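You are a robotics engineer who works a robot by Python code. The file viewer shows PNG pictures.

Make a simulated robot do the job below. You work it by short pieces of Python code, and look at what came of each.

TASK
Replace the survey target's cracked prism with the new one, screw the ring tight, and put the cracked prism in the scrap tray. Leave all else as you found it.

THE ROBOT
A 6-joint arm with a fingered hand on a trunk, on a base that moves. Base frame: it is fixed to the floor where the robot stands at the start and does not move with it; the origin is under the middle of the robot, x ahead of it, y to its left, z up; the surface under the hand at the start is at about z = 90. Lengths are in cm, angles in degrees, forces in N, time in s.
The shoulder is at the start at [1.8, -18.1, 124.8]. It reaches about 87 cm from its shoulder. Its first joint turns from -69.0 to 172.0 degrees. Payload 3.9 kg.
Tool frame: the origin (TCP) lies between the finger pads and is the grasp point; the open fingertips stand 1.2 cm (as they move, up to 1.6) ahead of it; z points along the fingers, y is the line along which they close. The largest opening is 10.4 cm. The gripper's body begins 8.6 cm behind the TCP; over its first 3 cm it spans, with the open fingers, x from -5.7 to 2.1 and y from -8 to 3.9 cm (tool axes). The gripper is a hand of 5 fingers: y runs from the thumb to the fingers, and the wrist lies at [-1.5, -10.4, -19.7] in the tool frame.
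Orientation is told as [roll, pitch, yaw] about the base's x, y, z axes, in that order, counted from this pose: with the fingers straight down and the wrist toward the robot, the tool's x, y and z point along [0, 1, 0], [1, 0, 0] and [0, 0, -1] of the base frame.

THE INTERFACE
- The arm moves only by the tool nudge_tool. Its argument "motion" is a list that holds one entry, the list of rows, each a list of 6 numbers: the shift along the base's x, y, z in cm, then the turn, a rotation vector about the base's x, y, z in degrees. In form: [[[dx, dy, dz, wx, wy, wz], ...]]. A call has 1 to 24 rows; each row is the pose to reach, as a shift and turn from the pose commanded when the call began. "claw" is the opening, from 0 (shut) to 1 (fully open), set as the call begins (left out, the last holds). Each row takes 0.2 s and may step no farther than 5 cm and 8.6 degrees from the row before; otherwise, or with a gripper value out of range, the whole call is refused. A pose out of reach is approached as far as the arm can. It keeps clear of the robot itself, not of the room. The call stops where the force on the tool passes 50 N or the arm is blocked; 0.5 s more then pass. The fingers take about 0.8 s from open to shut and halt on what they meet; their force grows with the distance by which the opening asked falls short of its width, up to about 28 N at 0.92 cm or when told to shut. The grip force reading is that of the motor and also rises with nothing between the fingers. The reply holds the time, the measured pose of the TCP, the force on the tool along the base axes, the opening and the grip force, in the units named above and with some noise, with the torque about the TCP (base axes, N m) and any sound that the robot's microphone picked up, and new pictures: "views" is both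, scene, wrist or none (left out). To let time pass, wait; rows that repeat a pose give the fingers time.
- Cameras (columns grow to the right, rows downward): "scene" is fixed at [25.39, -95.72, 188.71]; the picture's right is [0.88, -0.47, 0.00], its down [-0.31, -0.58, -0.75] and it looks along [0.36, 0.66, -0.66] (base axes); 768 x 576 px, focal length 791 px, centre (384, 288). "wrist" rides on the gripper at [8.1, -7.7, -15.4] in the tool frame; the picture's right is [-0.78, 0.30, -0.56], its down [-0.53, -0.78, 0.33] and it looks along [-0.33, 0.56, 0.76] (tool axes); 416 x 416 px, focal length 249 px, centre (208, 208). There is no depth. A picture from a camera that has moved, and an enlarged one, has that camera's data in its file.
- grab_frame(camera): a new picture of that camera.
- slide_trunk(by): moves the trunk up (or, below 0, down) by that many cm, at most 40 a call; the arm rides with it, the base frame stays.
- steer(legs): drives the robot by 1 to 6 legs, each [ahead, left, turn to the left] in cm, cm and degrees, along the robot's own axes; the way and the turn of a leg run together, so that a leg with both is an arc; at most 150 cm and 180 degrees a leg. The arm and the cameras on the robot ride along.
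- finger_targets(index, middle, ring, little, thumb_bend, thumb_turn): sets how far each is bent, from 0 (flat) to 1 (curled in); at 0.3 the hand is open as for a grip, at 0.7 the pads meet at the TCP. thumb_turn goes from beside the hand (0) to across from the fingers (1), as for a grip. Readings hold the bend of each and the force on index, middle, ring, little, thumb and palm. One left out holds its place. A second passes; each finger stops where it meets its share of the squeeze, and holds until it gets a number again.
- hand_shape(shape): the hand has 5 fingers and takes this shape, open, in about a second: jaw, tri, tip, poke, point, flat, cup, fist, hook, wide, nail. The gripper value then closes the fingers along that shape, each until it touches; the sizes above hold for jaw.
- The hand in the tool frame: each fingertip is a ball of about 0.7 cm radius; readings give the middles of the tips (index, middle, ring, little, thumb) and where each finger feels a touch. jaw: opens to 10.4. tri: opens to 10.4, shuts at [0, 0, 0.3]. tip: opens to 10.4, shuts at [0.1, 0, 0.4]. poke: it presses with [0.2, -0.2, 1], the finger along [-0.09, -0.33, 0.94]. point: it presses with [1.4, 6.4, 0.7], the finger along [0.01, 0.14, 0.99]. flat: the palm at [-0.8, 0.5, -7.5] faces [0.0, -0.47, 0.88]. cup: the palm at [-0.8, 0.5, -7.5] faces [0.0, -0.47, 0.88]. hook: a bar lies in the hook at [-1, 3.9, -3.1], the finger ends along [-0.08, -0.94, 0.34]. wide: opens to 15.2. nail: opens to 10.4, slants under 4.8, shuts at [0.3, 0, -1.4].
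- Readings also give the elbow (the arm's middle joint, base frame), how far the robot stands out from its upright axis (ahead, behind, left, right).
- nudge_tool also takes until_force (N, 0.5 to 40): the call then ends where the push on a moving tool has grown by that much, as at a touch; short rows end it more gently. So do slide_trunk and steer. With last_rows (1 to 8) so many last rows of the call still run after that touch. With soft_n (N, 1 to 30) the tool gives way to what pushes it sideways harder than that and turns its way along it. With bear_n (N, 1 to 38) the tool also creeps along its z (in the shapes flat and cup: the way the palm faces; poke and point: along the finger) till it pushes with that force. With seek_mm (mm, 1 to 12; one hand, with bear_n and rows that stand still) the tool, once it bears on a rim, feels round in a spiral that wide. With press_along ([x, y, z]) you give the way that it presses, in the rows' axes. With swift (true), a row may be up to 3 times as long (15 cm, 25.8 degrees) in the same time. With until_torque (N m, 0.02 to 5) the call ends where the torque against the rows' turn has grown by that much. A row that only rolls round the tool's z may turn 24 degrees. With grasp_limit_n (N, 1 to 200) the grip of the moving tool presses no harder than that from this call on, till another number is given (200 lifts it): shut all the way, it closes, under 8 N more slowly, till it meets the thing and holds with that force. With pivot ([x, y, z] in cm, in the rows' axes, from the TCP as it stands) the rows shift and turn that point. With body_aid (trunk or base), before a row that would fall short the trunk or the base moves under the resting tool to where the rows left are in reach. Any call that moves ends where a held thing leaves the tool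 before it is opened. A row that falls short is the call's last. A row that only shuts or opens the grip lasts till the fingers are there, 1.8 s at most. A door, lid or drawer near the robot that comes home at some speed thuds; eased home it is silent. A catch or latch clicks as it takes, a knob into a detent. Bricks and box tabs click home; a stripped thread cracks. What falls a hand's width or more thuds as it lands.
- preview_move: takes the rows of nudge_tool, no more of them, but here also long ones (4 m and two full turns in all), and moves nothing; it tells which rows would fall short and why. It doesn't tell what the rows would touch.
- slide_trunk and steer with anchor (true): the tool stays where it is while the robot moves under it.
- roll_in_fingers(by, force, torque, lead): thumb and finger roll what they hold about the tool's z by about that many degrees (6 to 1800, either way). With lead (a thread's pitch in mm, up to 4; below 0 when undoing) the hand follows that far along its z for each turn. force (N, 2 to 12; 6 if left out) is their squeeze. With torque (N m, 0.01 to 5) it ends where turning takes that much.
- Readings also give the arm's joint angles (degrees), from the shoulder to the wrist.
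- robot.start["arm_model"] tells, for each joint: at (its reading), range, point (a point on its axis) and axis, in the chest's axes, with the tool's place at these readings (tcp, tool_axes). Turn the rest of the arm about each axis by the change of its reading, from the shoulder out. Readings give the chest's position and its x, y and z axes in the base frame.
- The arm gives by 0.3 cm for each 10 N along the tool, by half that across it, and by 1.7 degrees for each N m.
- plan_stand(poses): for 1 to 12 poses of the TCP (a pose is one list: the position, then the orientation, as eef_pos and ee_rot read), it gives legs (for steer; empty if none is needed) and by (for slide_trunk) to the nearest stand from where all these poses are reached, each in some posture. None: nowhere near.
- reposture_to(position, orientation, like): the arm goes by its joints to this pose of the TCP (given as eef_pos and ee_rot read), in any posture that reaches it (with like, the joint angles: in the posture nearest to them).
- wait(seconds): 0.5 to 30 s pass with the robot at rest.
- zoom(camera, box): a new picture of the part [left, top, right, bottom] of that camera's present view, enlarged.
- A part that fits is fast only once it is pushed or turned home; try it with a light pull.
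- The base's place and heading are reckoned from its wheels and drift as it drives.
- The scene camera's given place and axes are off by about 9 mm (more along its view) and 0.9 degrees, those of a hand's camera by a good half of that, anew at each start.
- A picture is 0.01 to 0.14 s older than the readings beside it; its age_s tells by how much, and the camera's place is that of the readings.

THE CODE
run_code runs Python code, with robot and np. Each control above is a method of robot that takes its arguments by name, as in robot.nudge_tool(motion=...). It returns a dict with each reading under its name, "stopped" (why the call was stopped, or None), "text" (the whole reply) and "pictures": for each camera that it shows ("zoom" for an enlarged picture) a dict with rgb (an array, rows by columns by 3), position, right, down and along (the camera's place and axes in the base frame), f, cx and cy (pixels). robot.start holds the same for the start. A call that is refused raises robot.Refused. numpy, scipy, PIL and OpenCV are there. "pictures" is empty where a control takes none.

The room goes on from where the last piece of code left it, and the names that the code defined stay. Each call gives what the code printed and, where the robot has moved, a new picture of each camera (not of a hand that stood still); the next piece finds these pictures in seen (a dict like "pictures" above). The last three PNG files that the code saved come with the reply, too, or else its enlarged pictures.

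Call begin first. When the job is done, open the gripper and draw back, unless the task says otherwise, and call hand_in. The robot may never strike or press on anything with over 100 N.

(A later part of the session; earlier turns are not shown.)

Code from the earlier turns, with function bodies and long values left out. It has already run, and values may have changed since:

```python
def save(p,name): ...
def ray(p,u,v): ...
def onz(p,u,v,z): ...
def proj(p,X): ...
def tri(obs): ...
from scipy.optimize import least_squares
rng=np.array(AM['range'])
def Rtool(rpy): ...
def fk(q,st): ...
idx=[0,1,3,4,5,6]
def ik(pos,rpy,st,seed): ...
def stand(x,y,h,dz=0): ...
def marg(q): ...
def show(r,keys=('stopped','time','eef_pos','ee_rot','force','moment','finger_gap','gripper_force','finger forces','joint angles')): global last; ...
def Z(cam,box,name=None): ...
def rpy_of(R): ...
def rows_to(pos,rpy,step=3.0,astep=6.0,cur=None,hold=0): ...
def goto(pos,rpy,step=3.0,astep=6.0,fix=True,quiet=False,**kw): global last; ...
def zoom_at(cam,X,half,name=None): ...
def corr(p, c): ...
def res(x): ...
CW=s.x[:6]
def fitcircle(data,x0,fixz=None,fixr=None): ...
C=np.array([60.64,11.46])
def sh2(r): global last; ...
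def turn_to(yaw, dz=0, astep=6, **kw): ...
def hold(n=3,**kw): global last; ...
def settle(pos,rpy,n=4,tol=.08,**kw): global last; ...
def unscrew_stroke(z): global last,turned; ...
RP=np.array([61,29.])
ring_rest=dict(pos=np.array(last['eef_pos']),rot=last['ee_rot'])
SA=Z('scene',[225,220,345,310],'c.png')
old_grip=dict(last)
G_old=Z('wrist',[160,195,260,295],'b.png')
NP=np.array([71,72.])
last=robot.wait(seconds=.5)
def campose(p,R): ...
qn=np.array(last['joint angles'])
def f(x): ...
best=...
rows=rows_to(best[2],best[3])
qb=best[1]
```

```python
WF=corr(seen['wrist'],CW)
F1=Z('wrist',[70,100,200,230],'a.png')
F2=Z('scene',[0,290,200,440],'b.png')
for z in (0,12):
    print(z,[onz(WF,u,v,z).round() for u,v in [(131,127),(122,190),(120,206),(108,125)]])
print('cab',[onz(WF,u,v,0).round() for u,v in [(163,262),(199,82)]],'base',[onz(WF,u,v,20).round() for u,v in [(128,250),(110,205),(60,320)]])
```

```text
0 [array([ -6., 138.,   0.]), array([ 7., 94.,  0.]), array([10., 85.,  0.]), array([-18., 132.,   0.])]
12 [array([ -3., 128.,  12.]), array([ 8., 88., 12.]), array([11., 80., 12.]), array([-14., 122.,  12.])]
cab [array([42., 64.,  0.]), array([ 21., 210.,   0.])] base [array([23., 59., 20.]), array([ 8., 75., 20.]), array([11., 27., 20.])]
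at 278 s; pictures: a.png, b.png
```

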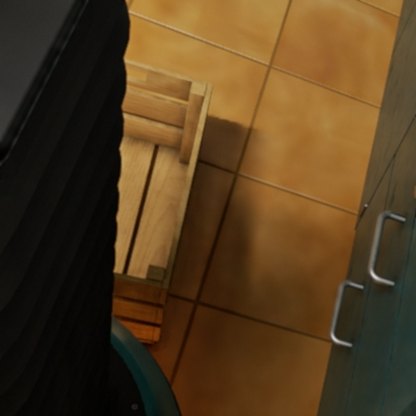

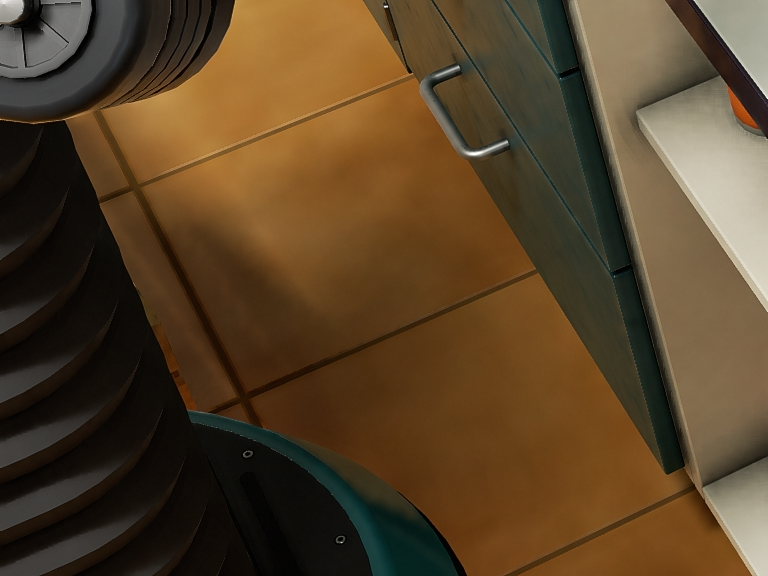

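```python
for hd in (35,45,55):
  for yaw in (20,35,50): print(hd,yaw,ik(np.array([71,72,93.3]),[0,0,yaw],stand(2.5,46.1,hd),[50,10,0,60,0,-80,0]))
q,e=ik(np.array([57,33,110]),[0,0,10],last,[50,0,0,100,0,-110,0]);print(q,e)
r=robot.reposture_to(position=[57,33,110],orientation=[0,0,10],like=q.tolist());show(r)
r=robot.steer(legs=[[0,-6,0],[5.5,0,0]]);show(r);print(r['robot x, y, heading'])
```

```text
35 20 (array([ 55.,  -7.,   0.,  49., -17., -68.,  21.]), np.float64(0.0))
35 35 (array([ 55.,  -5.,   0.,  52.,  -5., -69.,   3.]), np.float64(0.0))
35 50 (array([ 57.,  -2.,   0.,  51.,   8., -70., -14.]), np.float64(0.0))
45 20 (array([ 48.,   4.,   0.,  64., -12., -76.,  23.]), np.float64(0.0))
45 35 (array([ 47.,   7.,   0.,  67.,   1., -75.,   7.]), np.float64(0.0))
45 50 (array([ 48.,  10.,   0.,  66.,  13., -76.,  -9.]), np.float64(0.0))
55 20 (array([ 39.,  17.,   0.,  76.,  -3., -82.,  28.]), np.float64(0.0))
55 35 (array([ 38.,  21.,   0.,  79.,   9., -80.,  14.]), np.float64(0.0))
55 50 (array([ 38.,  25.,   0.,  78.,  22., -79.,  -0.]), np.float64(0.0))
[  52.    5.    0.   98.    7. -111.   -1.] 0.0
stopped=None | time=282.0 | eef_pos=[57.05, 32.95, 109.93] | ee_rot=[0.2, 0.3, 9.9] | force=[0.0, -0.1, -1.2] | moment=[-0.02, -0.01, -0.01] | finger_gap=6.47 | gripper_force=0.1 | finger forces=[0.1, 0.0, 0.0, 0.0, 0.0, 0.0] | joint angles=[52.0, 5.1, 0.0, 98.0, 7.5, -111.4, -1.0]
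stopped=None | time=284.3 | eef_pos=[63.27, 27.66, 109.92] | ee_rot=[0.1, 0.0, 10.2] | force=[-0.7, 0.4, -0.9] | moment=[0.02, -0.02, 0.0] | finger_gap=6.47 | gripper_force=0.1 | finger forces=[0.0, 0.0, 0.1, 0.0, 0.1, 0.0] | joint angles=[51.9, 5.0, 0.0, 98.4, 7.3, -111.3, -1.3]
[2.44, 46.23, 6.8]
at 284 s; pictures: scene, wrist
```

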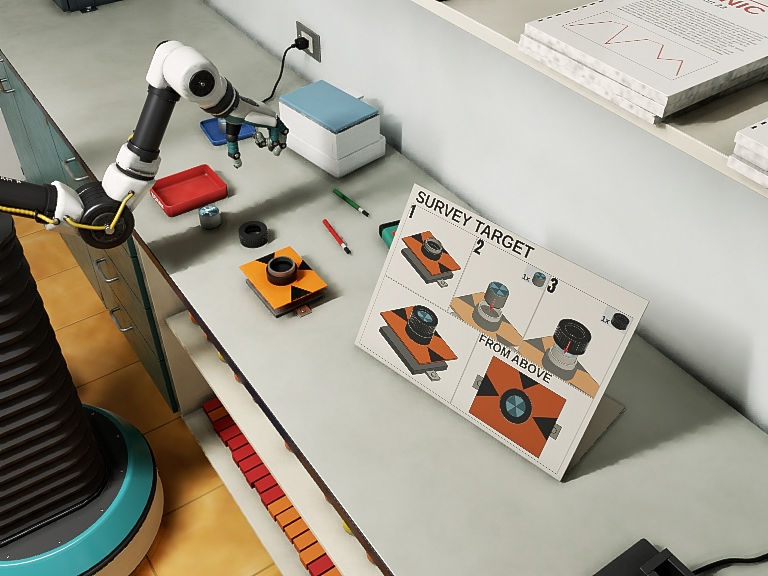

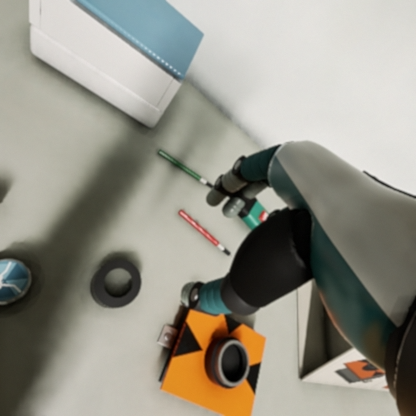

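```python
r=robot.steer(legs=[[0,0,36]]);show(r);print(r['robot x, y, heading'])
if not r['stopped']:
    q,e=ik(np.array([71,72,93.3]),[0,0,35],last,last['joint angles']);print(q,e,fk(q,last)[2][3])
    goto(np.r_[NP+[-3,-4],103],[0,0,20]);last=robot.wait(seconds=.5)
    N1=zoom_at('wrist',np.r_[NP,93.3],60,'a.png')
    goto(np.r_[NP+[-1,-1],99],[0,0,50]);last=robot.wait(seconds=.5)
    N2=zoom_at('wrist',np.r_[NP,93.3],60,'b.png')
```

```text
stopped=None | time=286.6 | eef_pos=[62.39, 66.58, 110.05] | ee_rot=[-0.1, 0.1, 45.8] | force=[-0.1, -0.2, -1.1] | moment=[-0.01, -0.02, 0.01] | finger_gap=6.47 | gripper_force=0.1 | finger forces=[0.0, 0.0, 0.0, 0.1, 0.1, 0.1] | joint angles=[51.8, 5.0, 0.0, 98.3, 7.3, -111.3, -1.3]
[2.39, 45.98, 42.1]
[ 50.   3.   0.  61.  -2. -73.   6.] 0.0 [ 36.85237953  50.26469628 104.83281928]
stopped=None | time=288.8 | eef_pos=[67.79, 68.04, 103.0] | ee_rot=[0.3, 0.0, 20.1] | force=[0.1, -0.1, -0.4] | moment=[-0.04, 0.01, 0.01] | finger_gap=6.47 | gripper_force=0.2 | finger forces=[0.0, 0.0, 0.0, 0.0, 0.1, 0.0] | joint angles=[50.2, 1.3, 0.0, 81.4, -11.9, -94.6, 16.8]
stopped=None | time=291.4 | eef_pos=[69.9, 71.11, 98.87] | ee_rot=[-0.3, 0.2, 50.0] | force=[0.1, -0.5, 0.0] | moment=[0.01, -0.01, 0.03] | finger_gap=6.47 | gripper_force=0.1 | finger forces=[0.0, 0.0, 0.0, 0.1, 0.0, 0.0] | joint angles=[52.4, 6.5, 0.0, 71.1, 10.4, -85.2, -8.8]
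at 292 s; pictures: scene, wrist, a.png, b.png
```

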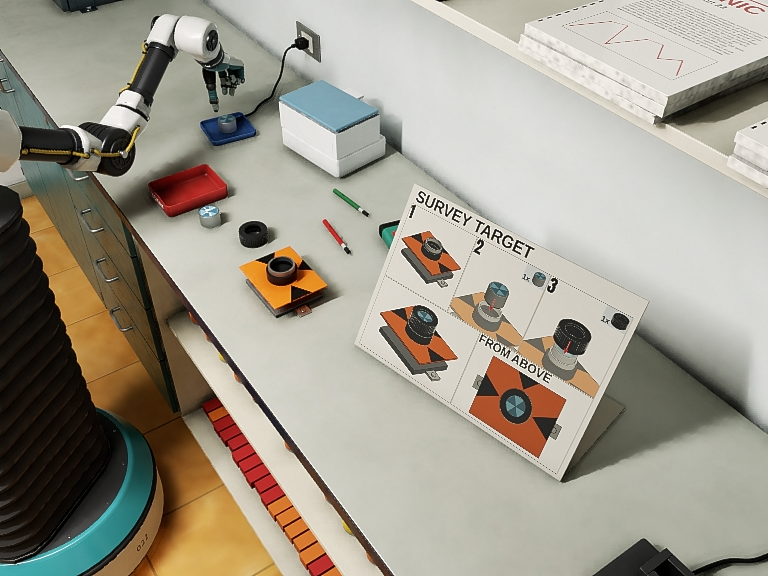

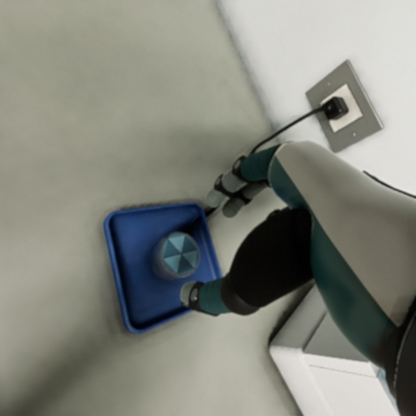

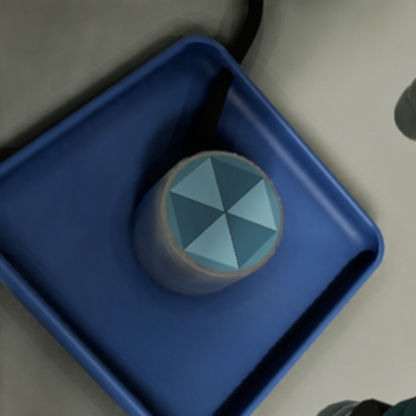

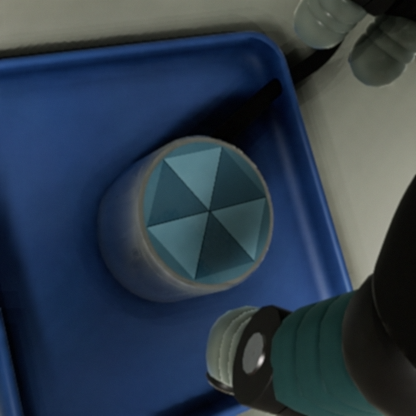

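```python
X,e=tri([(corr(N1,CW),224.5,212),(corr(N2,CW),209.5,211)]);print(X,e)
for z in (93.2,93.5,93.8): print(z,fitcircle([(corr(N2,CW),[(139,210),(200,135),(274,215),(205,291)])],[71,72,93,2],fixz=z))
goto(np.r_[X[:2],97],[0,0,40]);settle(np.r_[X[:2],97],[0,0,40]);show(last)
N3=zoom_at('wrist',X,50,'b.png')
```

```text
[70.21577042 71.15062539 93.76321382] [array([-0.7,  0.2]), array([0.7, 0.1])]
93.2 (array([70.512, 71.194, 93.2  ,  2.094]), np.float64(0.032))
93.5 (array([70.344, 71.176, 93.5  ,  2.064]), np.float64(0.032))
93.8 (array([70.176, 71.159, 93.8  ,  2.035]), np.float64(0.031))
stopped=None | time=293.1 | eef_pos=[70.2, 70.88, 97.11] | ee_rot=[0.0, 0.0, 40.1] | force=[0.2, -0.3, -0.5] | moment=[-0.02, 0.0, 0.0] | finger_gap=6.47 | gripper_force=0.1 | finger forces=[0.1, 0.1, 0.1, 0.1, 0.0, 0.0] | joint angles=[50.3, 4.7, 0.0, 70.2, 3.3, -81.7, 0.4]
stopped=None | time=295.2 | eef_pos=[70.17, 71.16, 97.02] | ee_rot=[-0.1, 0.0, 40.1] | force=[-0.5, -0.1, -0.2] | moment=[0.03, 0.02, 0.0] | finger_gap=6.47 | gripper_force=0.0 | finger forces=[0.0, 0.0, 0.0, 0.1, 0.0, 0.0] | joint angles=[50.5, 4.4, 0.0, 69.6, 2.8, -81.3, 0.3]
at 295 s; pictures: scene, wrist, b.png
```

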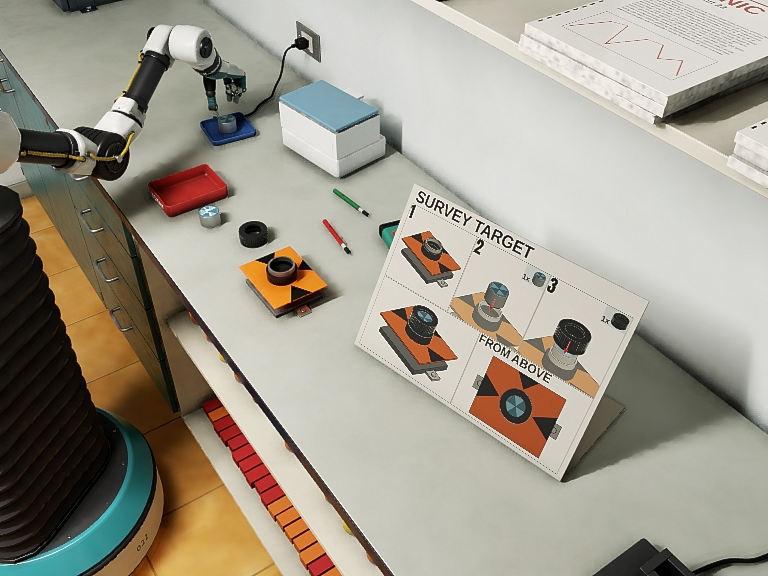

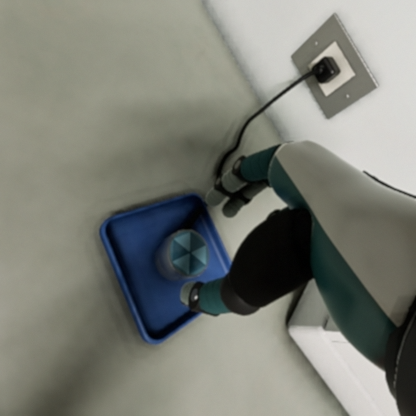

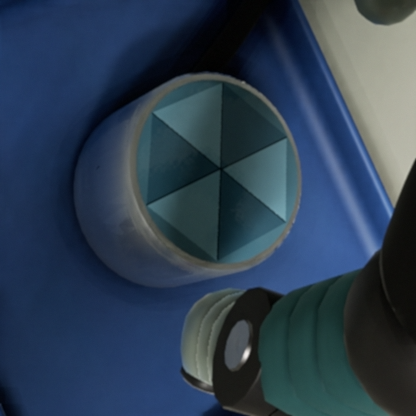

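```python
X,e=tri([(corr(N1,CW),224.5,212),(corr(N2,CW),209.5,211),(corr(N3,CW),220.5,168.5)]);print(X,e)
zt=93.62
Xn=np.mean([onz(corr(N2,CW),209.5,211,zt),onz(corr(N3,CW),220.5,168.5,zt)],0);print(Xn)
g=np.r_[Xn[:2],zt-.15]
goto(g,[0,0,40],step=.7,until_force=4,fix=False);settle(g,[0,0,40]);show(last)
sh2(hold(4,claw=0,grasp_limit_n=9))
G_new=Z('wrist',[160,195,260,295],'b.png')
p=zoom_at('scene',X,48,'a.png')
```

```text
[70.15009595 71.15977021 93.91764571] [array([-0.4, -0.1]), array([ 1.2, -0.8]), array([-1. ,  1.4])]
[70.32113836 71.16539525 93.62      ]
stopped=None | time=297.1 | eef_pos=[70.43, 71.09, 93.4] | ee_rot=[-0.1, 0.1, 40.1] | force=[-1.5, -0.8, 0.7] | moment=[0.01, -0.01, 0.0] | finger_gap=6.47 | gripper_force=0.1 | finger forces=[0.0, 0.0, 0.1, 0.1, 0.0, 0.0] | joint angles=[48.2, 4.5, 0.0, 67.0, 3.0, -76.4, 0.2]
stopped=None | time=300.1 | eef_pos=[70.17, 71.17, 93.41] | ee_rot=[0.1, 0.3, 39.6] | force=[-1.4, -0.4, 0.5] | moment=[-0.03, 0.01, 0.0] | finger_gap=6.47 | gripper_force=0.0 | finger forces=[0.1, 0.1, 0.0, 0.1, 0.0, 0.0] | joint angles=[48.1, 4.3, 0.0, 67.2, 2.7, -76.7, 0.8]
None pos [70.17, 71.18, 93.39] rot [0.1, 0.3, 39.6] F [0.09, -0.01, -0.04] M [-0.03, -0.01, 0.02] gap 3.34 ff [4.7, 4.2, 0.0, 0.1, 8.7, 0.1] touch [[0.74, 1.67, 0.44], [-0.74, 1.79, 0.36], None, None, [0.0, -2.28, 0.25]] []
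at 303 s; pictures: scene, wrist, b.png, a.png
```

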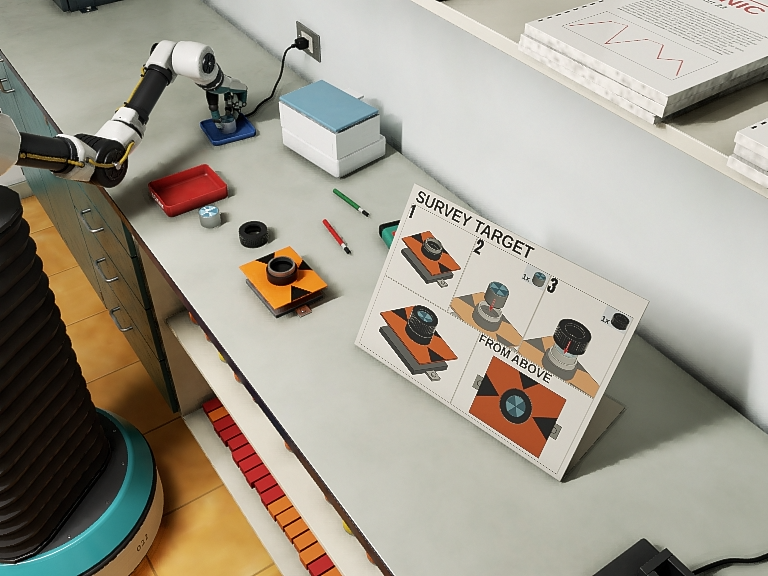

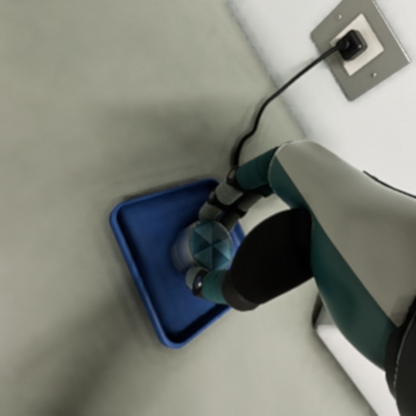

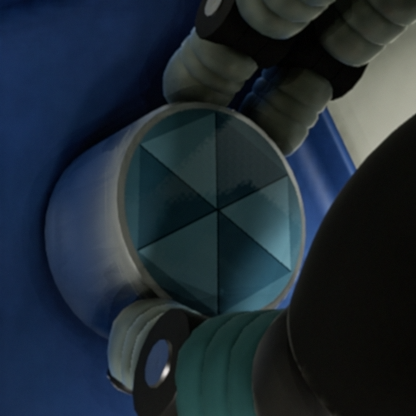

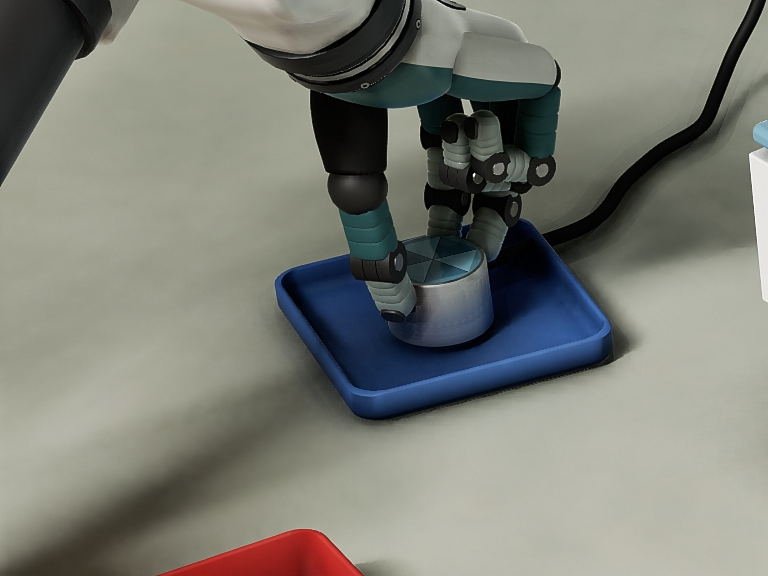

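```python
r=robot.nudge_tool(motion=[[[0,0,.3*k,0,0,0] for k in range(1,13)]],until_force=5);sh2(r)
goto(np.array([63,64,107]),[0,0,40],step=1.5,fix=False)
G1=Z('wrist',[160,195,260,295],'b.png')
r=robot.steer(legs=[[0,0,-36],[-2,-4,0]]);show(r);print(r['robot x, y, heading'])
G2=Z('wrist',[160,195,260,295],'c.png')
```

```text
None pos [70.22, 71.26, 97.03] rot [0.1, 0.2, 39.6] F [-0.4, 1.0, -0.9] M [-0.03, 0.03, -0.02] gap 3.34 ff [4.6, 4.4, 0.1, 0.1, 8.7, 0.1] touch [[0.69, 1.69, 0.41], [-0.74, 1.85, 0.37], None, None, [-0.03, -2.29, 0.28]] []
stopped=None | time=308.0 | eef_pos=[62.85, 63.88, 107.1] | ee_rot=[-0.4, -0.2, 40.1] | force=[0.1, -0.1, -0.7] | moment=[-0.01, 0.01, 0.01] | finger_gap=3.34 | gripper_force=9.3 | finger forces=[4.7, 4.4, 0.0, 0.0, 8.7, 0.0] | joint angles=[45.9, 7.6, 0.0, 102.2, 6.0, -108.9, 2.6]
stopped=None | time=311.2 | eef_pos=[60.58, 20.83, 106.93] | ee_rot=[-0.3, -0.1, 4.4] | force=[-0.4, -0.8, -0.1] | moment=[0.04, -0.01, -0.01] | finger_gap=3.33 | gripper_force=8.7 | finger forces=[4.7, 4.3, 0.1, 0.1, 8.5, 0.0] | joint angles=[45.9, 7.8, 0.0, 102.2, 6.2, -109.0, 2.7]
[0.91, 41.72, 6.6]
at 311 s; pictures: scene, wrist, b.png, c.png
```

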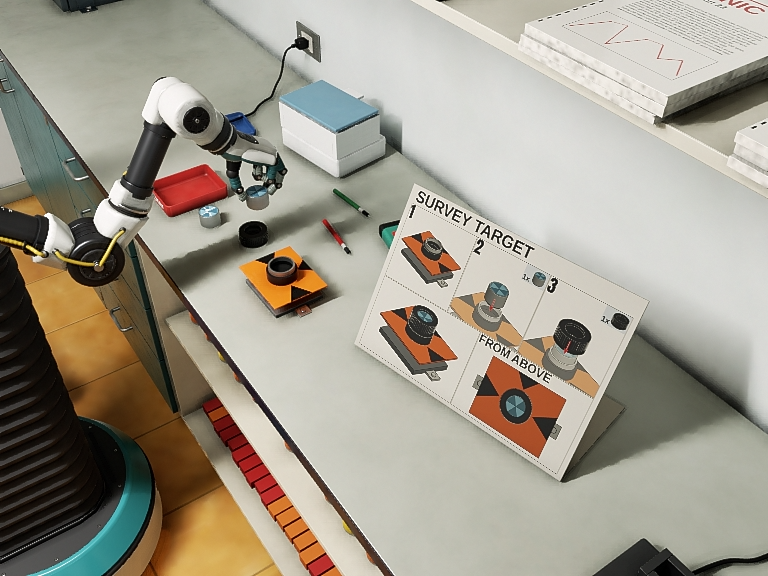

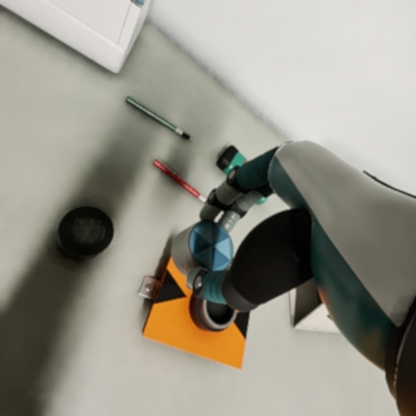

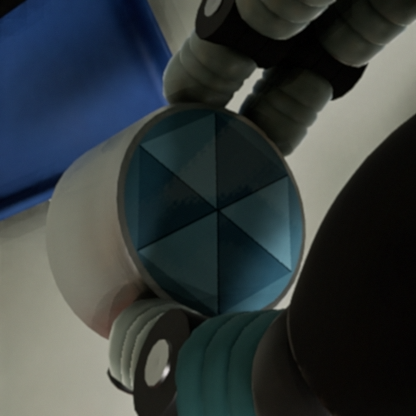

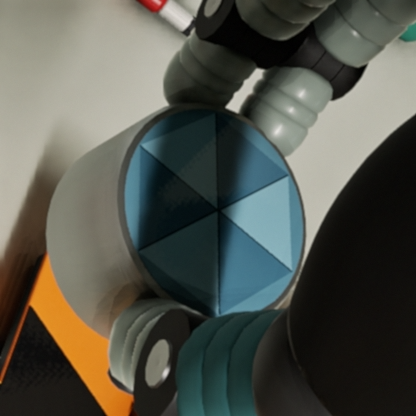

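```python
goto(np.r_[C+[0,-4.5],103],[0,0,0],step=1.5);last=robot.wait(seconds=.5)
H1=zoom_at('wrist',np.r_[C,96],70,'a.png')
goto(np.r_[C,101.5],[0,0,0],step=1);settle(np.r_[C,101.5],[0,0,0]);show(last)
H2=Z('wrist',[125,195,245,315],'b.png')
H2s=Z('scene',[217,214,345,310],'c.png')
```

```text
stopped=None | time=314.1 | eef_pos=[60.67, 7.01, 103.13] | ee_rot=[-0.1, 0.4, -0.1] | force=[0.2, -0.1, -0.4] | moment=[0.04, 0.01, 0.02] | finger_gap=3.33 | gripper_force=9.2 | finger forces=[4.7, 4.4, 0.1, 0.0, 8.4, 0.0] | joint angles=[37.3, 32.8, 0.0, 98.4, 28.7, -96.4, 9.4]
stopped=None | time=316.7 | eef_pos=[60.62, 11.56, 101.55] | ee_rot=[0.2, -0.2, 0.0] | force=[-0.7, 0.2, -0.1] | moment=[-0.04, -0.01, 0.03] | finger_gap=3.33 | gripper_force=9.2 | finger forces=[4.6, 4.3, 0.1, 0.1, 8.5, 0.0] | joint angles=[36.2, 25.0, 0.0, 101.1, 21.1, -97.6, 9.6]
stopped=None | time=319.5 | eef_pos=[60.66, 11.47, 101.43] | ee_rot=[0.2, -0.1, -0.1] | force=[0.2, -0.1, -1.3] | moment=[-0.03, 0.02, 0.04] | finger_gap=3.33 | gripper_force=9.1 | finger forces=[4.6, 4.4, 0.0, 0.0, 8.4, 0.0] | joint angles=[36.3, 24.9, 0.0, 100.9, 21.1, -97.6, 9.6]
at 320 s; pictures: scene, wrist, a.png, b.png, c.png
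```

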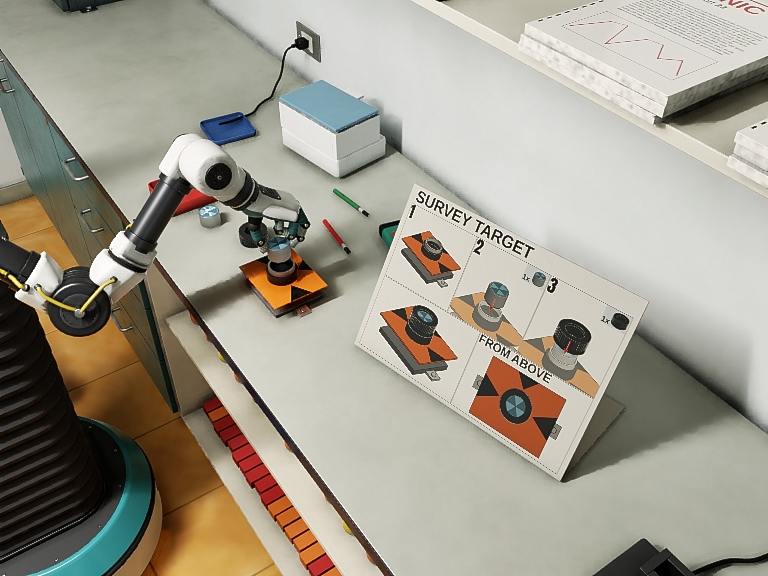

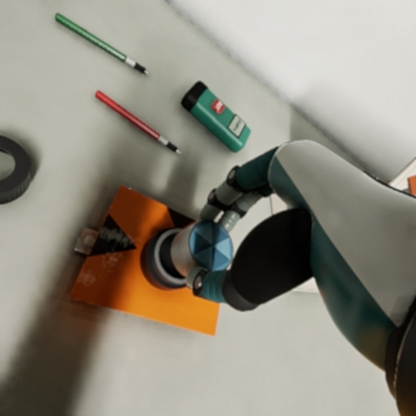

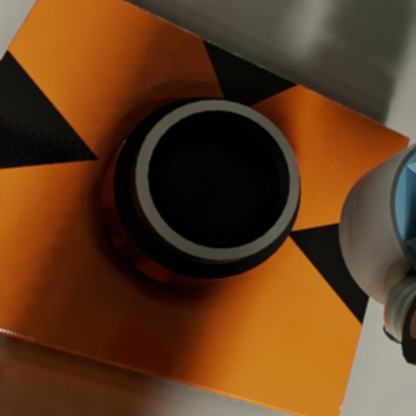

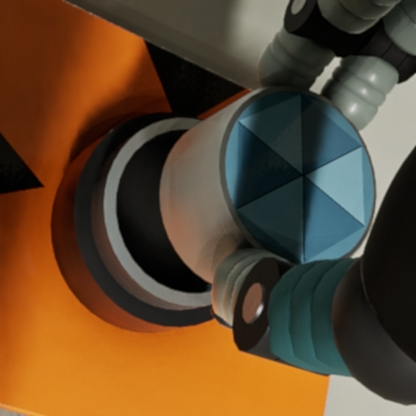

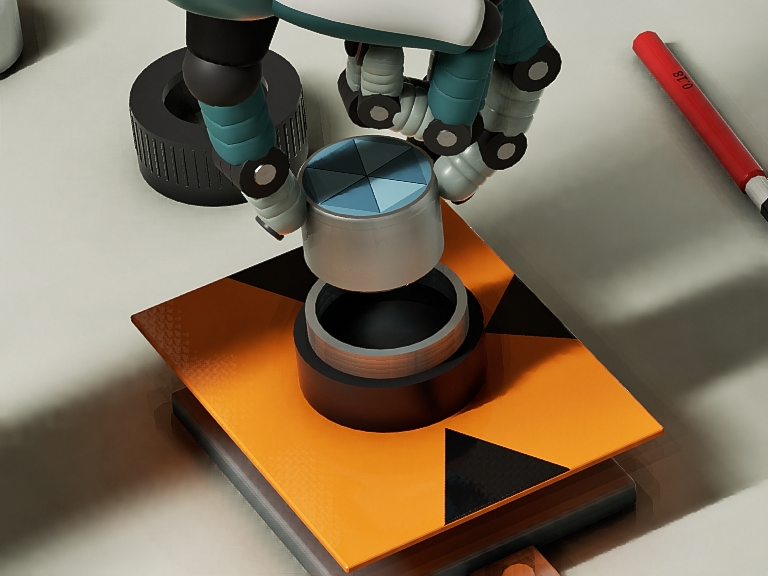

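```python
for z in (96.3,96.45,96.6):
    print(z,'H1 out',fitcircle([(corr(H1,CW),[(135,178),(212,99),(300,188),(215,260)])],[60.6,11.5,96,2.3],fixz=z),'in',fitcircle([(corr(H1,CW),[(148,178),(212,110),(289,186),(215,248)])],[60.6,11.5,96,2.3],fixz=z))
    print('   H2 out',fitcircle([(corr(H2,CW),[(104,200),(180,118),(130,270),(195,307),(125,145)])],[60.6,11.5,96,2.3],fixz=z))
tcp=np.array(last['eef_pos'])
for dz in (0,.15,.3,.45):
    print(dz,'held',onz(corr(H2,CW),303.5,175,tcp[2]+dz).round(2),fitcircle([(corr(H2,CW),[(221,160),(290,87),(375,200),(358,248)])],[60.6,11.5,96,2.],fixz=tcp[2]+dz))
# scene: lateral offset against the seated old prism
ref=onz(SA,356,249,97.9);print('ref',ref)
for dz in (0,.3):
    cur=onz(H2s,368.5,177,tcp[2]+dz);print(cur-ref,(cur-ref)@H2s['right'])
print('old grip',old_grip['eef_pos'],onz(corr(G_old,CW),209,206,97.9))
```

```text
96.3 H1 out (array([60.784, 11.505, 96.3  ,  2.522]), np.float64(0.001)) in (array([60.772, 11.512, 96.3  ,  2.16 ]), np.float64(0.006))
   H2 out (array([60.846, 11.434, 96.3  ,  2.502]), np.float64(0.034))
96.45 H1 out (array([60.728, 11.527, 96.45 ,  2.505]), np.float64(0.001)) in (array([60.717, 11.534, 96.45 ,  2.146]), np.float64(0.005))
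   H2 out (array([60.785, 11.491, 96.45 ,  2.484]), np.float64(0.034))
96.6 H1 out (array([60.672, 11.55 , 96.6  ,  2.488]), np.float64(0.001)) in (array([60.661, 11.557, 96.6  ,  2.131]), np.float64(0.005))
   H2 out (array([60.724, 11.548, 96.6  ,  2.466]), np.float64(0.034))
0 held [ 60.67  11.29 101.43] (array([ 60.638,  11.314, 101.43 ,   2.036]), np.float64(0.009))
0.15 held [ 60.6   11.37 101.58] (array([ 60.56 ,  11.391, 101.58 ,   2.016]), np.float64(0.009))
0.3 held [ 60.52  11.45 101.73] (array([ 60.481,  11.469, 101.73 ,   1.996]), np.float64(0.009))
0.45 held [ 60.44  11.53 101.88] (array([ 60.402,  11.546, 101.88 ,   1.976]), np.float64(0.009))
ref [61.8712128  11.81492475 97.9       ]
[-0.07139501  0.06823481  3.53      ] -0.09520009884938968
[-0.19654333 -0.30162023  3.83      ] -0.030168391302096777
old grip [60.6, 11.5, 97.95] [60.63419838 11.56246068 97.9       ]
at 320 s; pictures: none, as the robot has not moved
```

```python
I=np.array([60.82,11.60])
goto(np.r_[I,99.6],[0,0,0],step=.4,until_force=3,fix=False);settle(np.r_[I,99.6],[0,0,0],tol=.06);show(last)
H3=Z('wrist',[135,195,245,305],'b.png')
H3s=Z('scene',[217,214,345,310],'c.png')
```

```text
stopped=None | time=321.1 | eef_pos=[60.76, 11.56, 99.82] | ee_rot=[-0.1, 0.1, 0.0] | force=[0.4, 0.8, -0.1] | moment=[-0.02, -0.01, 0.0] | finger_gap=3.33 | gripper_force=9.7 | finger forces=[4.7, 4.4, 0.1, 0.0, 8.4, 0.1] | joint angles=[34.8, 24.0, 0.0, 99.8, 19.8, -95.5, 8.9]
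stopped=None | time=324.1 | eef_pos=[60.89, 11.6, 99.67] | ee_rot=[-0.2, -0.1, 0.0] | force=[0.1, 0.6, -0.5] | moment=[0.02, 0.0, 0.01] | finger_gap=3.33 | gripper_force=8.9 | finger forces=[4.5, 4.4, 0.1, 0.0, 8.4, 0.0] | joint angles=[34.6, 24.0, 0.0, 99.8, 19.6, -95.0, 8.8]
at 324 s; pictures: scene, wrist, b.png, c.png
```

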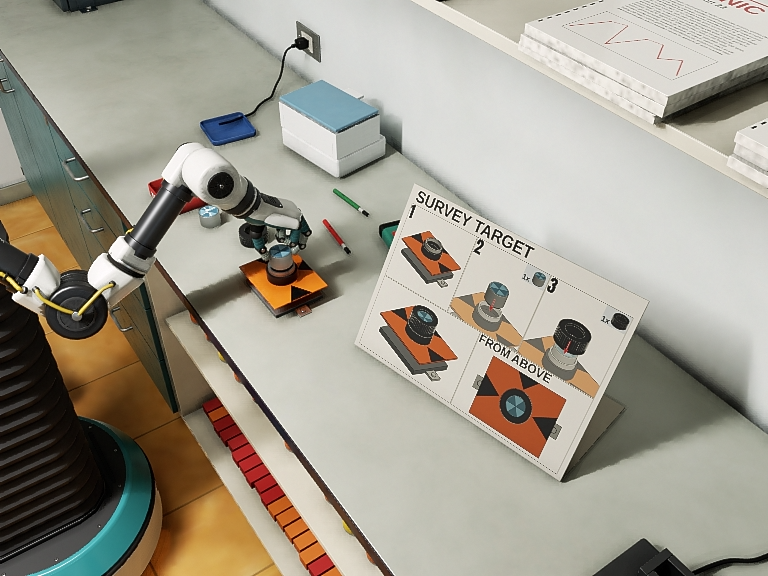

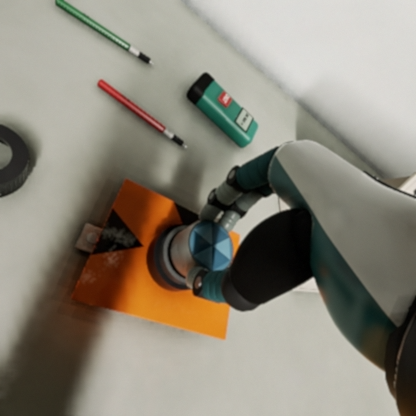

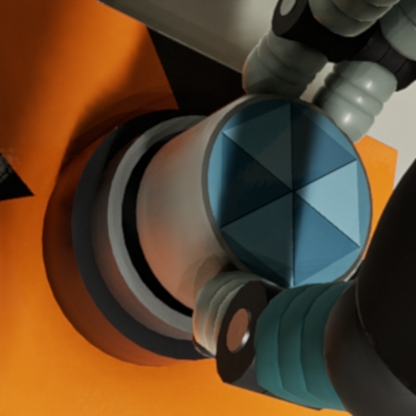

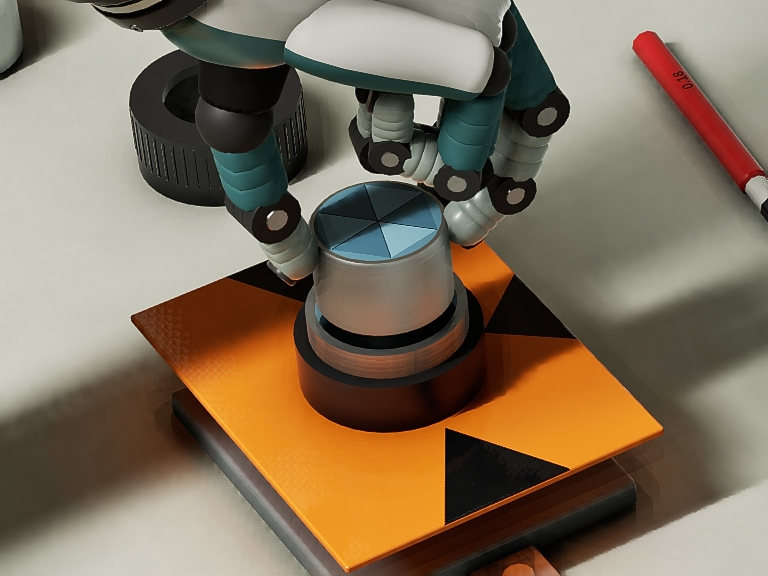

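```python
r=robot.nudge_tool(motion=[[[0,0,-.11*k,0,0,0] for k in range(1,23)]],until_force=4);sh2(r)
sh2(hold(4))
H4=Z('wrist',[135,195,245,305],'b.png')
H4s=Z('scene',[225,220,345,310],'c.png')
```

```text
stopped in row 21: the force on the tool changed by as much as was asked; the commanded pose now lies on the row's line, as far along as the tool got pos [60.85, 11.54, 97.78] rot [-0.2, -0.1, 0.0] F [-0.1, 0.5, 0.2] M [0.0, -0.03, -0.01] gap 3.34 ff [5.0, 4.5, 0.0, 0.0, 8.7, 0.0] touch [[0.71, 1.73, 0.35], [-0.72, 1.65, 0.35], None, None, [0.07, -2.29, 0.32]] []
None pos [60.84, 11.53, 97.78] rot [-0.2, -0.2, 0.0] F [0.43, 0.71, 0.51] M [-0.01, -0.02, 0.0] gap 3.34 ff [5.0, 4.6, 0.0, 0.0, 8.6, 0.0] touch [[0.74, 1.69, 0.39], [-0.68, 1.81, 0.39], None, None, [0.01, -2.25, 0.29]] []
at 330 s; pictures: scene, wrist, b.png, c.png
```

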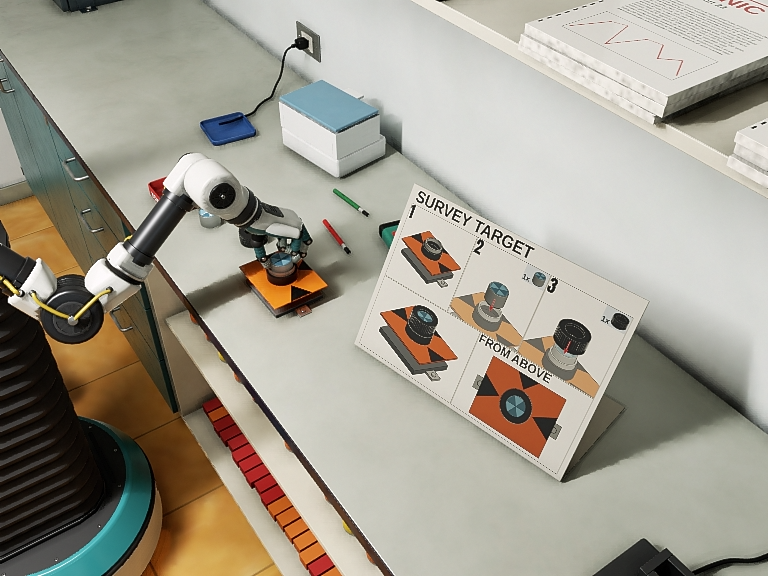

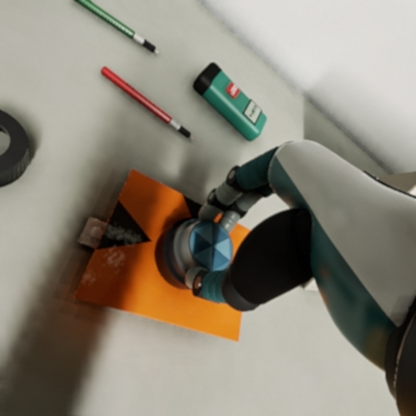

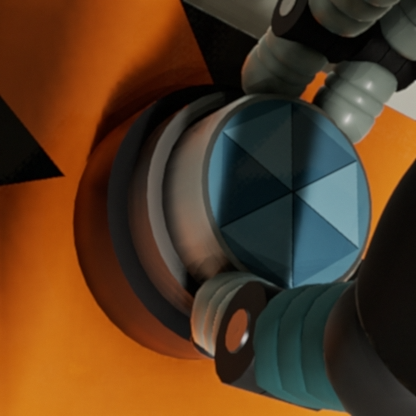

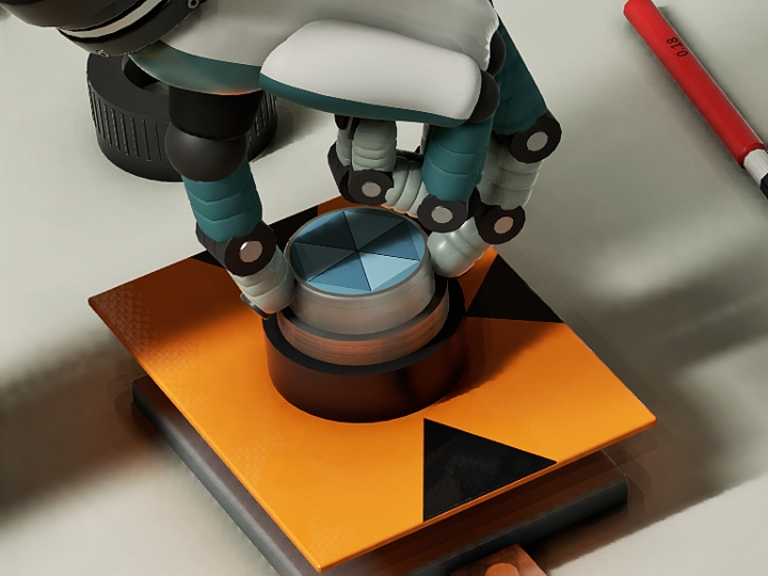

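```python
hold(3,claw=.62)
goto(np.r_[I,103],[0,0,0],step=1,fix=False);last=robot.wait(seconds=.5)
K1=zoom_at('wrist',np.r_[I,97],50,'a.png')
K1s=Z('scene',[225,220,345,310],'b.png')
goto(np.r_[RP+[-1,-2],100],[0,0,30],claw=.78);last=robot.wait(seconds=.5)
K2=zoom_at('wrist',np.r_[RP,92],55,'c.png')
```

```text
stopped=None | time=332.9 | eef_pos=[60.73, 11.64, 102.86] | ee_rot=[-0.2, -0.1, 0.0] | force=[0.8, 0.5, 0.2] | moment=[0.01, 0.03, 0.04] | finger_gap=6.45 | gripper_force=0.0 | finger forces=[0.0, 0.0, 0.0, 0.0, 0.1, 0.1] | joint angles=[38.3, 24.3, 0.0, 100.7, 20.2, -99.6, 9.0]
stopped=None | time=335.9 | eef_pos=[60.1, 26.96, 99.77] | ee_rot=[0.2, -0.2, 29.8] | force=[-0.1, -1.0, 0.5] | moment=[-0.02, -0.02, 0.01] | finger_gap=8.12 | gripper_force=0.1 | finger forces=[0.1, 0.0, 0.0, 0.0, 0.1, 0.0] | joint angles=[38.7, 5.5, 0.0, 101.4, 19.6, -102.5, -14.4]
at 336 s; pictures: scene, wrist, a.png, b.png, c.png
```

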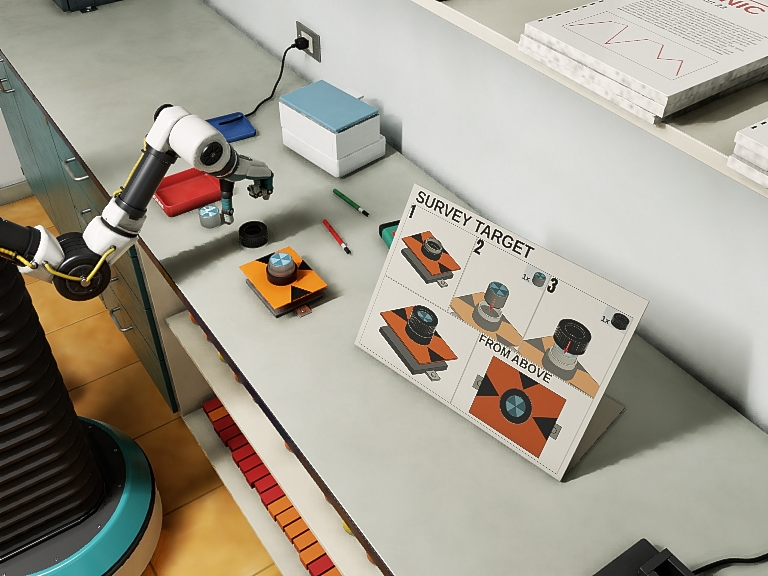

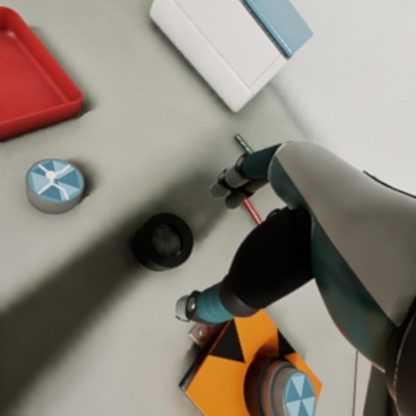

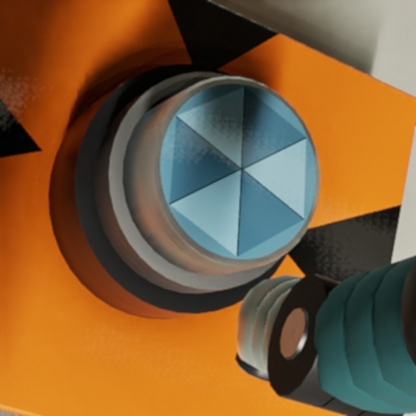

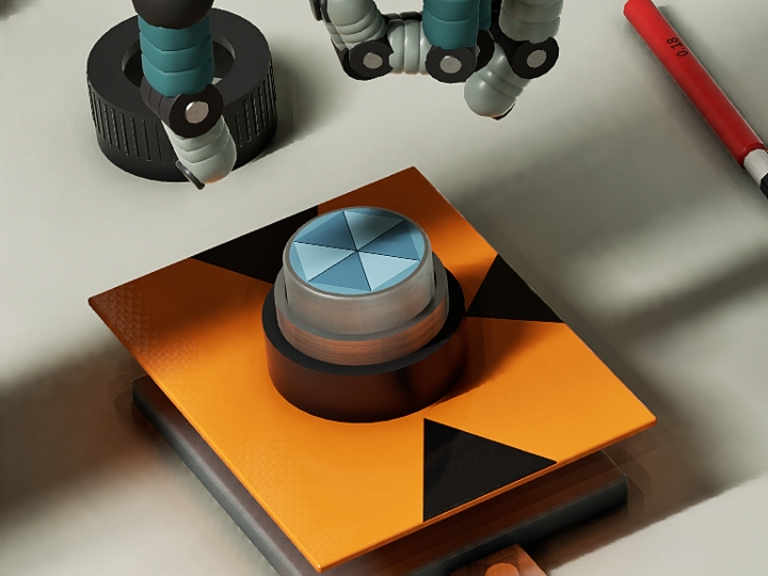

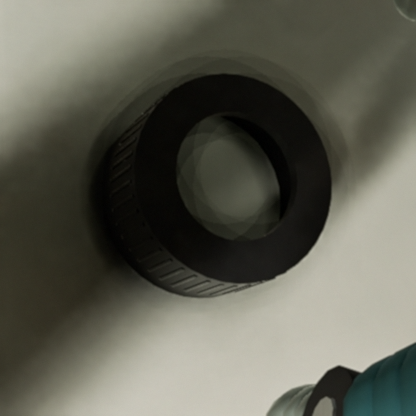

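```python
print('prism',onz(corr(K1,CW),241,169,97.9))
rc,e=fitcircle([(corr(K2,CW),[(135,180),(225,74),(331,185),(240,282)])],[61,29,92.8,2.8],fixz=92.87);print(rc,e,ring_rest)
RP2=(rc[:2]+np.array([61.07+.12-.13,28.85+.05-.08]))/2;print(RP2)
goto(np.r_[RP2,96],[0,0,30],step=1.5,fix=False)
goto(np.r_[RP2,92.1],[0,0,30],step=.7,until_force=4,fix=False);settle(np.r_[RP2,92.1],[0,0,30]);show(last)
sh2(hold(4,claw=0,grasp_limit_n=12))
R1=Z('wrist',[150,185,270,305],'b.png')
p=zoom_at('scene',np.r_[RP,92],48,'a.png')
```

```text
prism [60.75579911 11.49700401 97.9       ]
[61.045 28.793 92.87   2.795] 0.007 {'pos': array([61.07, 28.85, 92.06]), 'rot': [0.1, 0.0, 30.1]}
[61.0525 28.8065]
stopped=None | time=337.6 | eef_pos=[60.93, 28.75, 96.06] | ee_rot=[0.2, -0.2, 29.8] | force=[0.2, -0.1, -0.8] | moment=[-0.02, -0.01, 0.04] | finger_gap=8.12 | gripper_force=0.0 | finger forces=[0.0, 0.1, 0.0, 0.0, 0.0, 0.1] | joint angles=[36.6, 1.9, 0.0, 96.8, 15.7, -96.3, -16.9]
stopped=None | time=339.5 | eef_pos=[61.05, 28.96, 92.18] | ee_rot=[0.0, 0.3, 30.3] | force=[0.2, 0.3, -0.1] | moment=[0.03, 0.01, 0.01] | finger_gap=8.12 | gripper_force=0.1 | finger forces=[0.0, 0.1, 0.0, 0.0, 0.1, 0.1] | joint angles=[33.6, 1.6, 0.0, 93.7, 15.3, -90.9, -18.9]
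stopped=None | time=342.3 | eef_pos=[61.07, 28.79, 92.16] | ee_rot=[0.3, -0.1, 29.6] | force=[0.0, 0.3, 0.5] | moment=[-0.05, 0.02, -0.03] | finger_gap=8.12 | gripper_force=0.0 | finger forces=[0.1, 0.0, 0.1, 0.0, 0.0, 0.0] | joint angles=[33.3, 1.9, 0.0, 94.2, 15.4, -90.8, -18.2]
None pos [61.09, 28.8, 92.16] rot [0.3, -0.1, 29.6] F [0.13, 0.18, 0.19] M [0.0, -0.01, 0.0] gap 4.79 ff [5.7, 5.6, 0.0, 0.1, 11.4, 0.1] touch [[0.73, 2.45, 0.34], [-0.89, 2.42, 0.41], None, None, [-0.08, -3.01, 0.35]] []
at 345 s; pictures: scene, wrist, b.png, a.png
```

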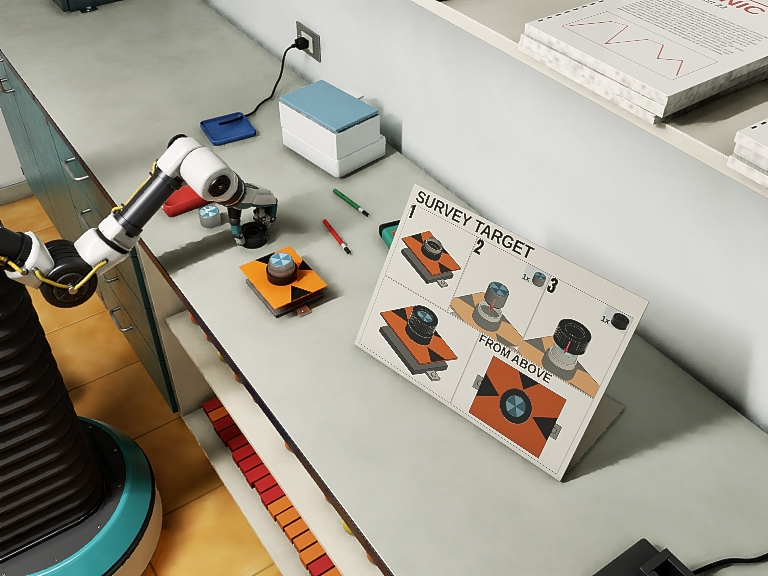

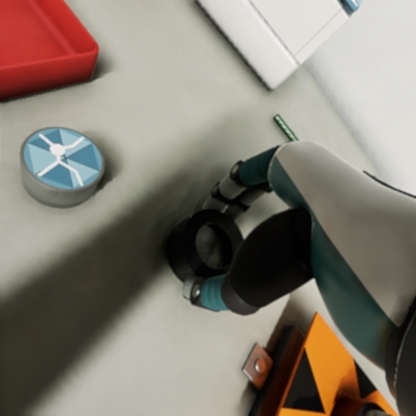

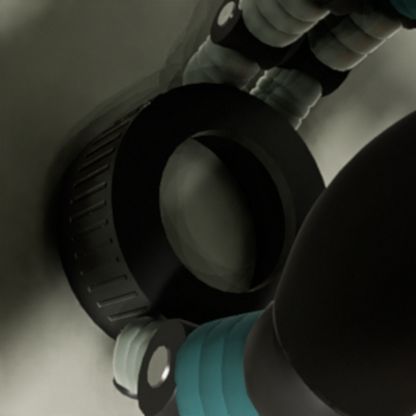

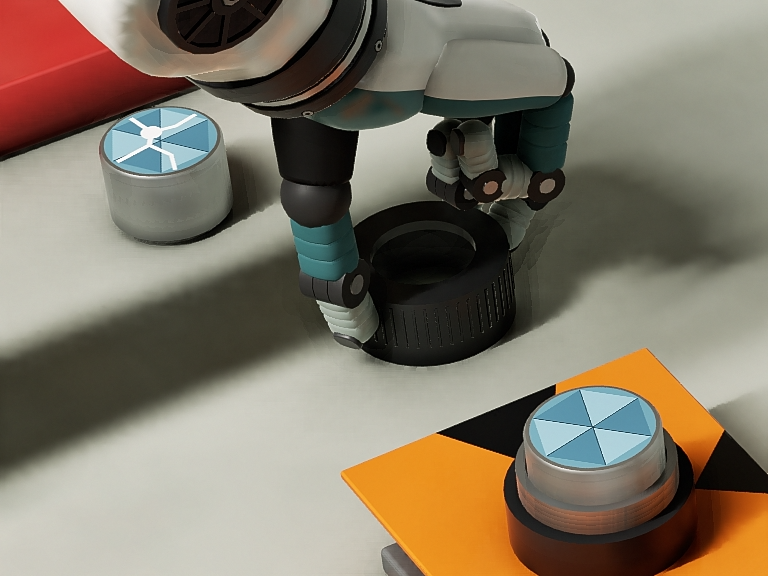

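```python
C2=np.array([60.68,11.53])
def ring_off(n=4,R=2.8):
    ts=[]
    for k in range(n):
        r=robot.wait(seconds=.5);t=r['touch'];ts.append([t[0],t[1],t[4]])
    t=np.mean(ts,0)
    s=least_squares(lambda c:np.linalg.norm(t[:,:2]-c[:2],axis=1)-c[2],[0,0,R])
    return s.x,r
r=robot.nudge_tool(motion=[[[0,0,.5*k,0,0,0] for k in range(1,21)]],until_force=6);sh2(r)
off,last=ring_off();print(off)
def tcp_for(c,yaw,z,off): return np.r_[c-(Rtool([0,0,yaw])@[off[0],off[1],0])[:2],z]
off[0]=np.clip(off[0],-.05,.05)
goto(tcp_for(C2,45,102.2,off),[0,0,45],step=1.5,fix=False)
g=tcp_for(C2,45,100.3,off)
goto(g,[0,0,45],step=.5,until_force=3,fix=False);settle(g,[0,0,45]);show(last);print(g)
R2=Z('wrist',[135,190,265,320],'b.png')
R2s=Z('scene',[217,214,345,310],'c.png')
```

```text
None pos [61.09, 28.81, 102.05] rot [0.3, -0.1, 29.6] F [-0.2, -0.8, -0.2] M [0.03, 0.02, -0.02] gap 4.79 ff [5.7, 5.6, 0.0, 0.0, 11.3, 0.0] touch [[0.71, 2.4, 0.33], [-0.78, 2.48, 0.45], None, None, [-0.11, -2.98, 0.29]] []
[-0.25372565 -0.19942907  2.77719131]
stopped=None | time=354.1 | eef_pos=[60.76, 11.67, 102.25] | ee_rot=[-0.4, 0.0, 45.1] | force=[-0.2, 0.2, -0.3] | moment=[0.0, 0.01, -0.01] | finger_gap=4.75 | gripper_force=12.0 | finger forces=[6.3, 5.4, 0.0, 0.0, 11.4, 0.1] | joint angles=[43.4, 33.9, 0.0, 89.2, 55.7, -99.5, -29.0]
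stopped=None | time=355.4 | eef_pos=[60.89, 11.63, 100.29] | ee_rot=[0.3, 0.0, 44.9] | force=[-0.1, -0.9, -0.6] | moment=[-0.02, -0.02, 0.0] | finger_gap=4.76 | gripper_force=12.4 | finger forces=[6.7, 5.1, 0.0, 0.0, 11.5, 0.1] | joint angles=[41.9, 33.4, 0.0, 87.9, 55.3, -97.6, -30.3]
stopped=None | time=358.6 | eef_pos=[60.81, 11.71, 100.21] | ee_rot=[0.1, -0.2, 45.0] | force=[0.3, 0.7, 0.9] | moment=[0.03, -0.03, 0.01] | finger_gap=4.77 | gripper_force=11.6 | finger forces=[6.7, 5.0, 0.0, 0.1, 11.4, 0.0] | joint angles=[41.4, 33.7, 0.0, 88.7, 55.5, -97.4, -30.0]
[ 60.78566231  11.70637299 100.3       ]
at 359 s; pictures: scene, wrist, b.png, c.png
```

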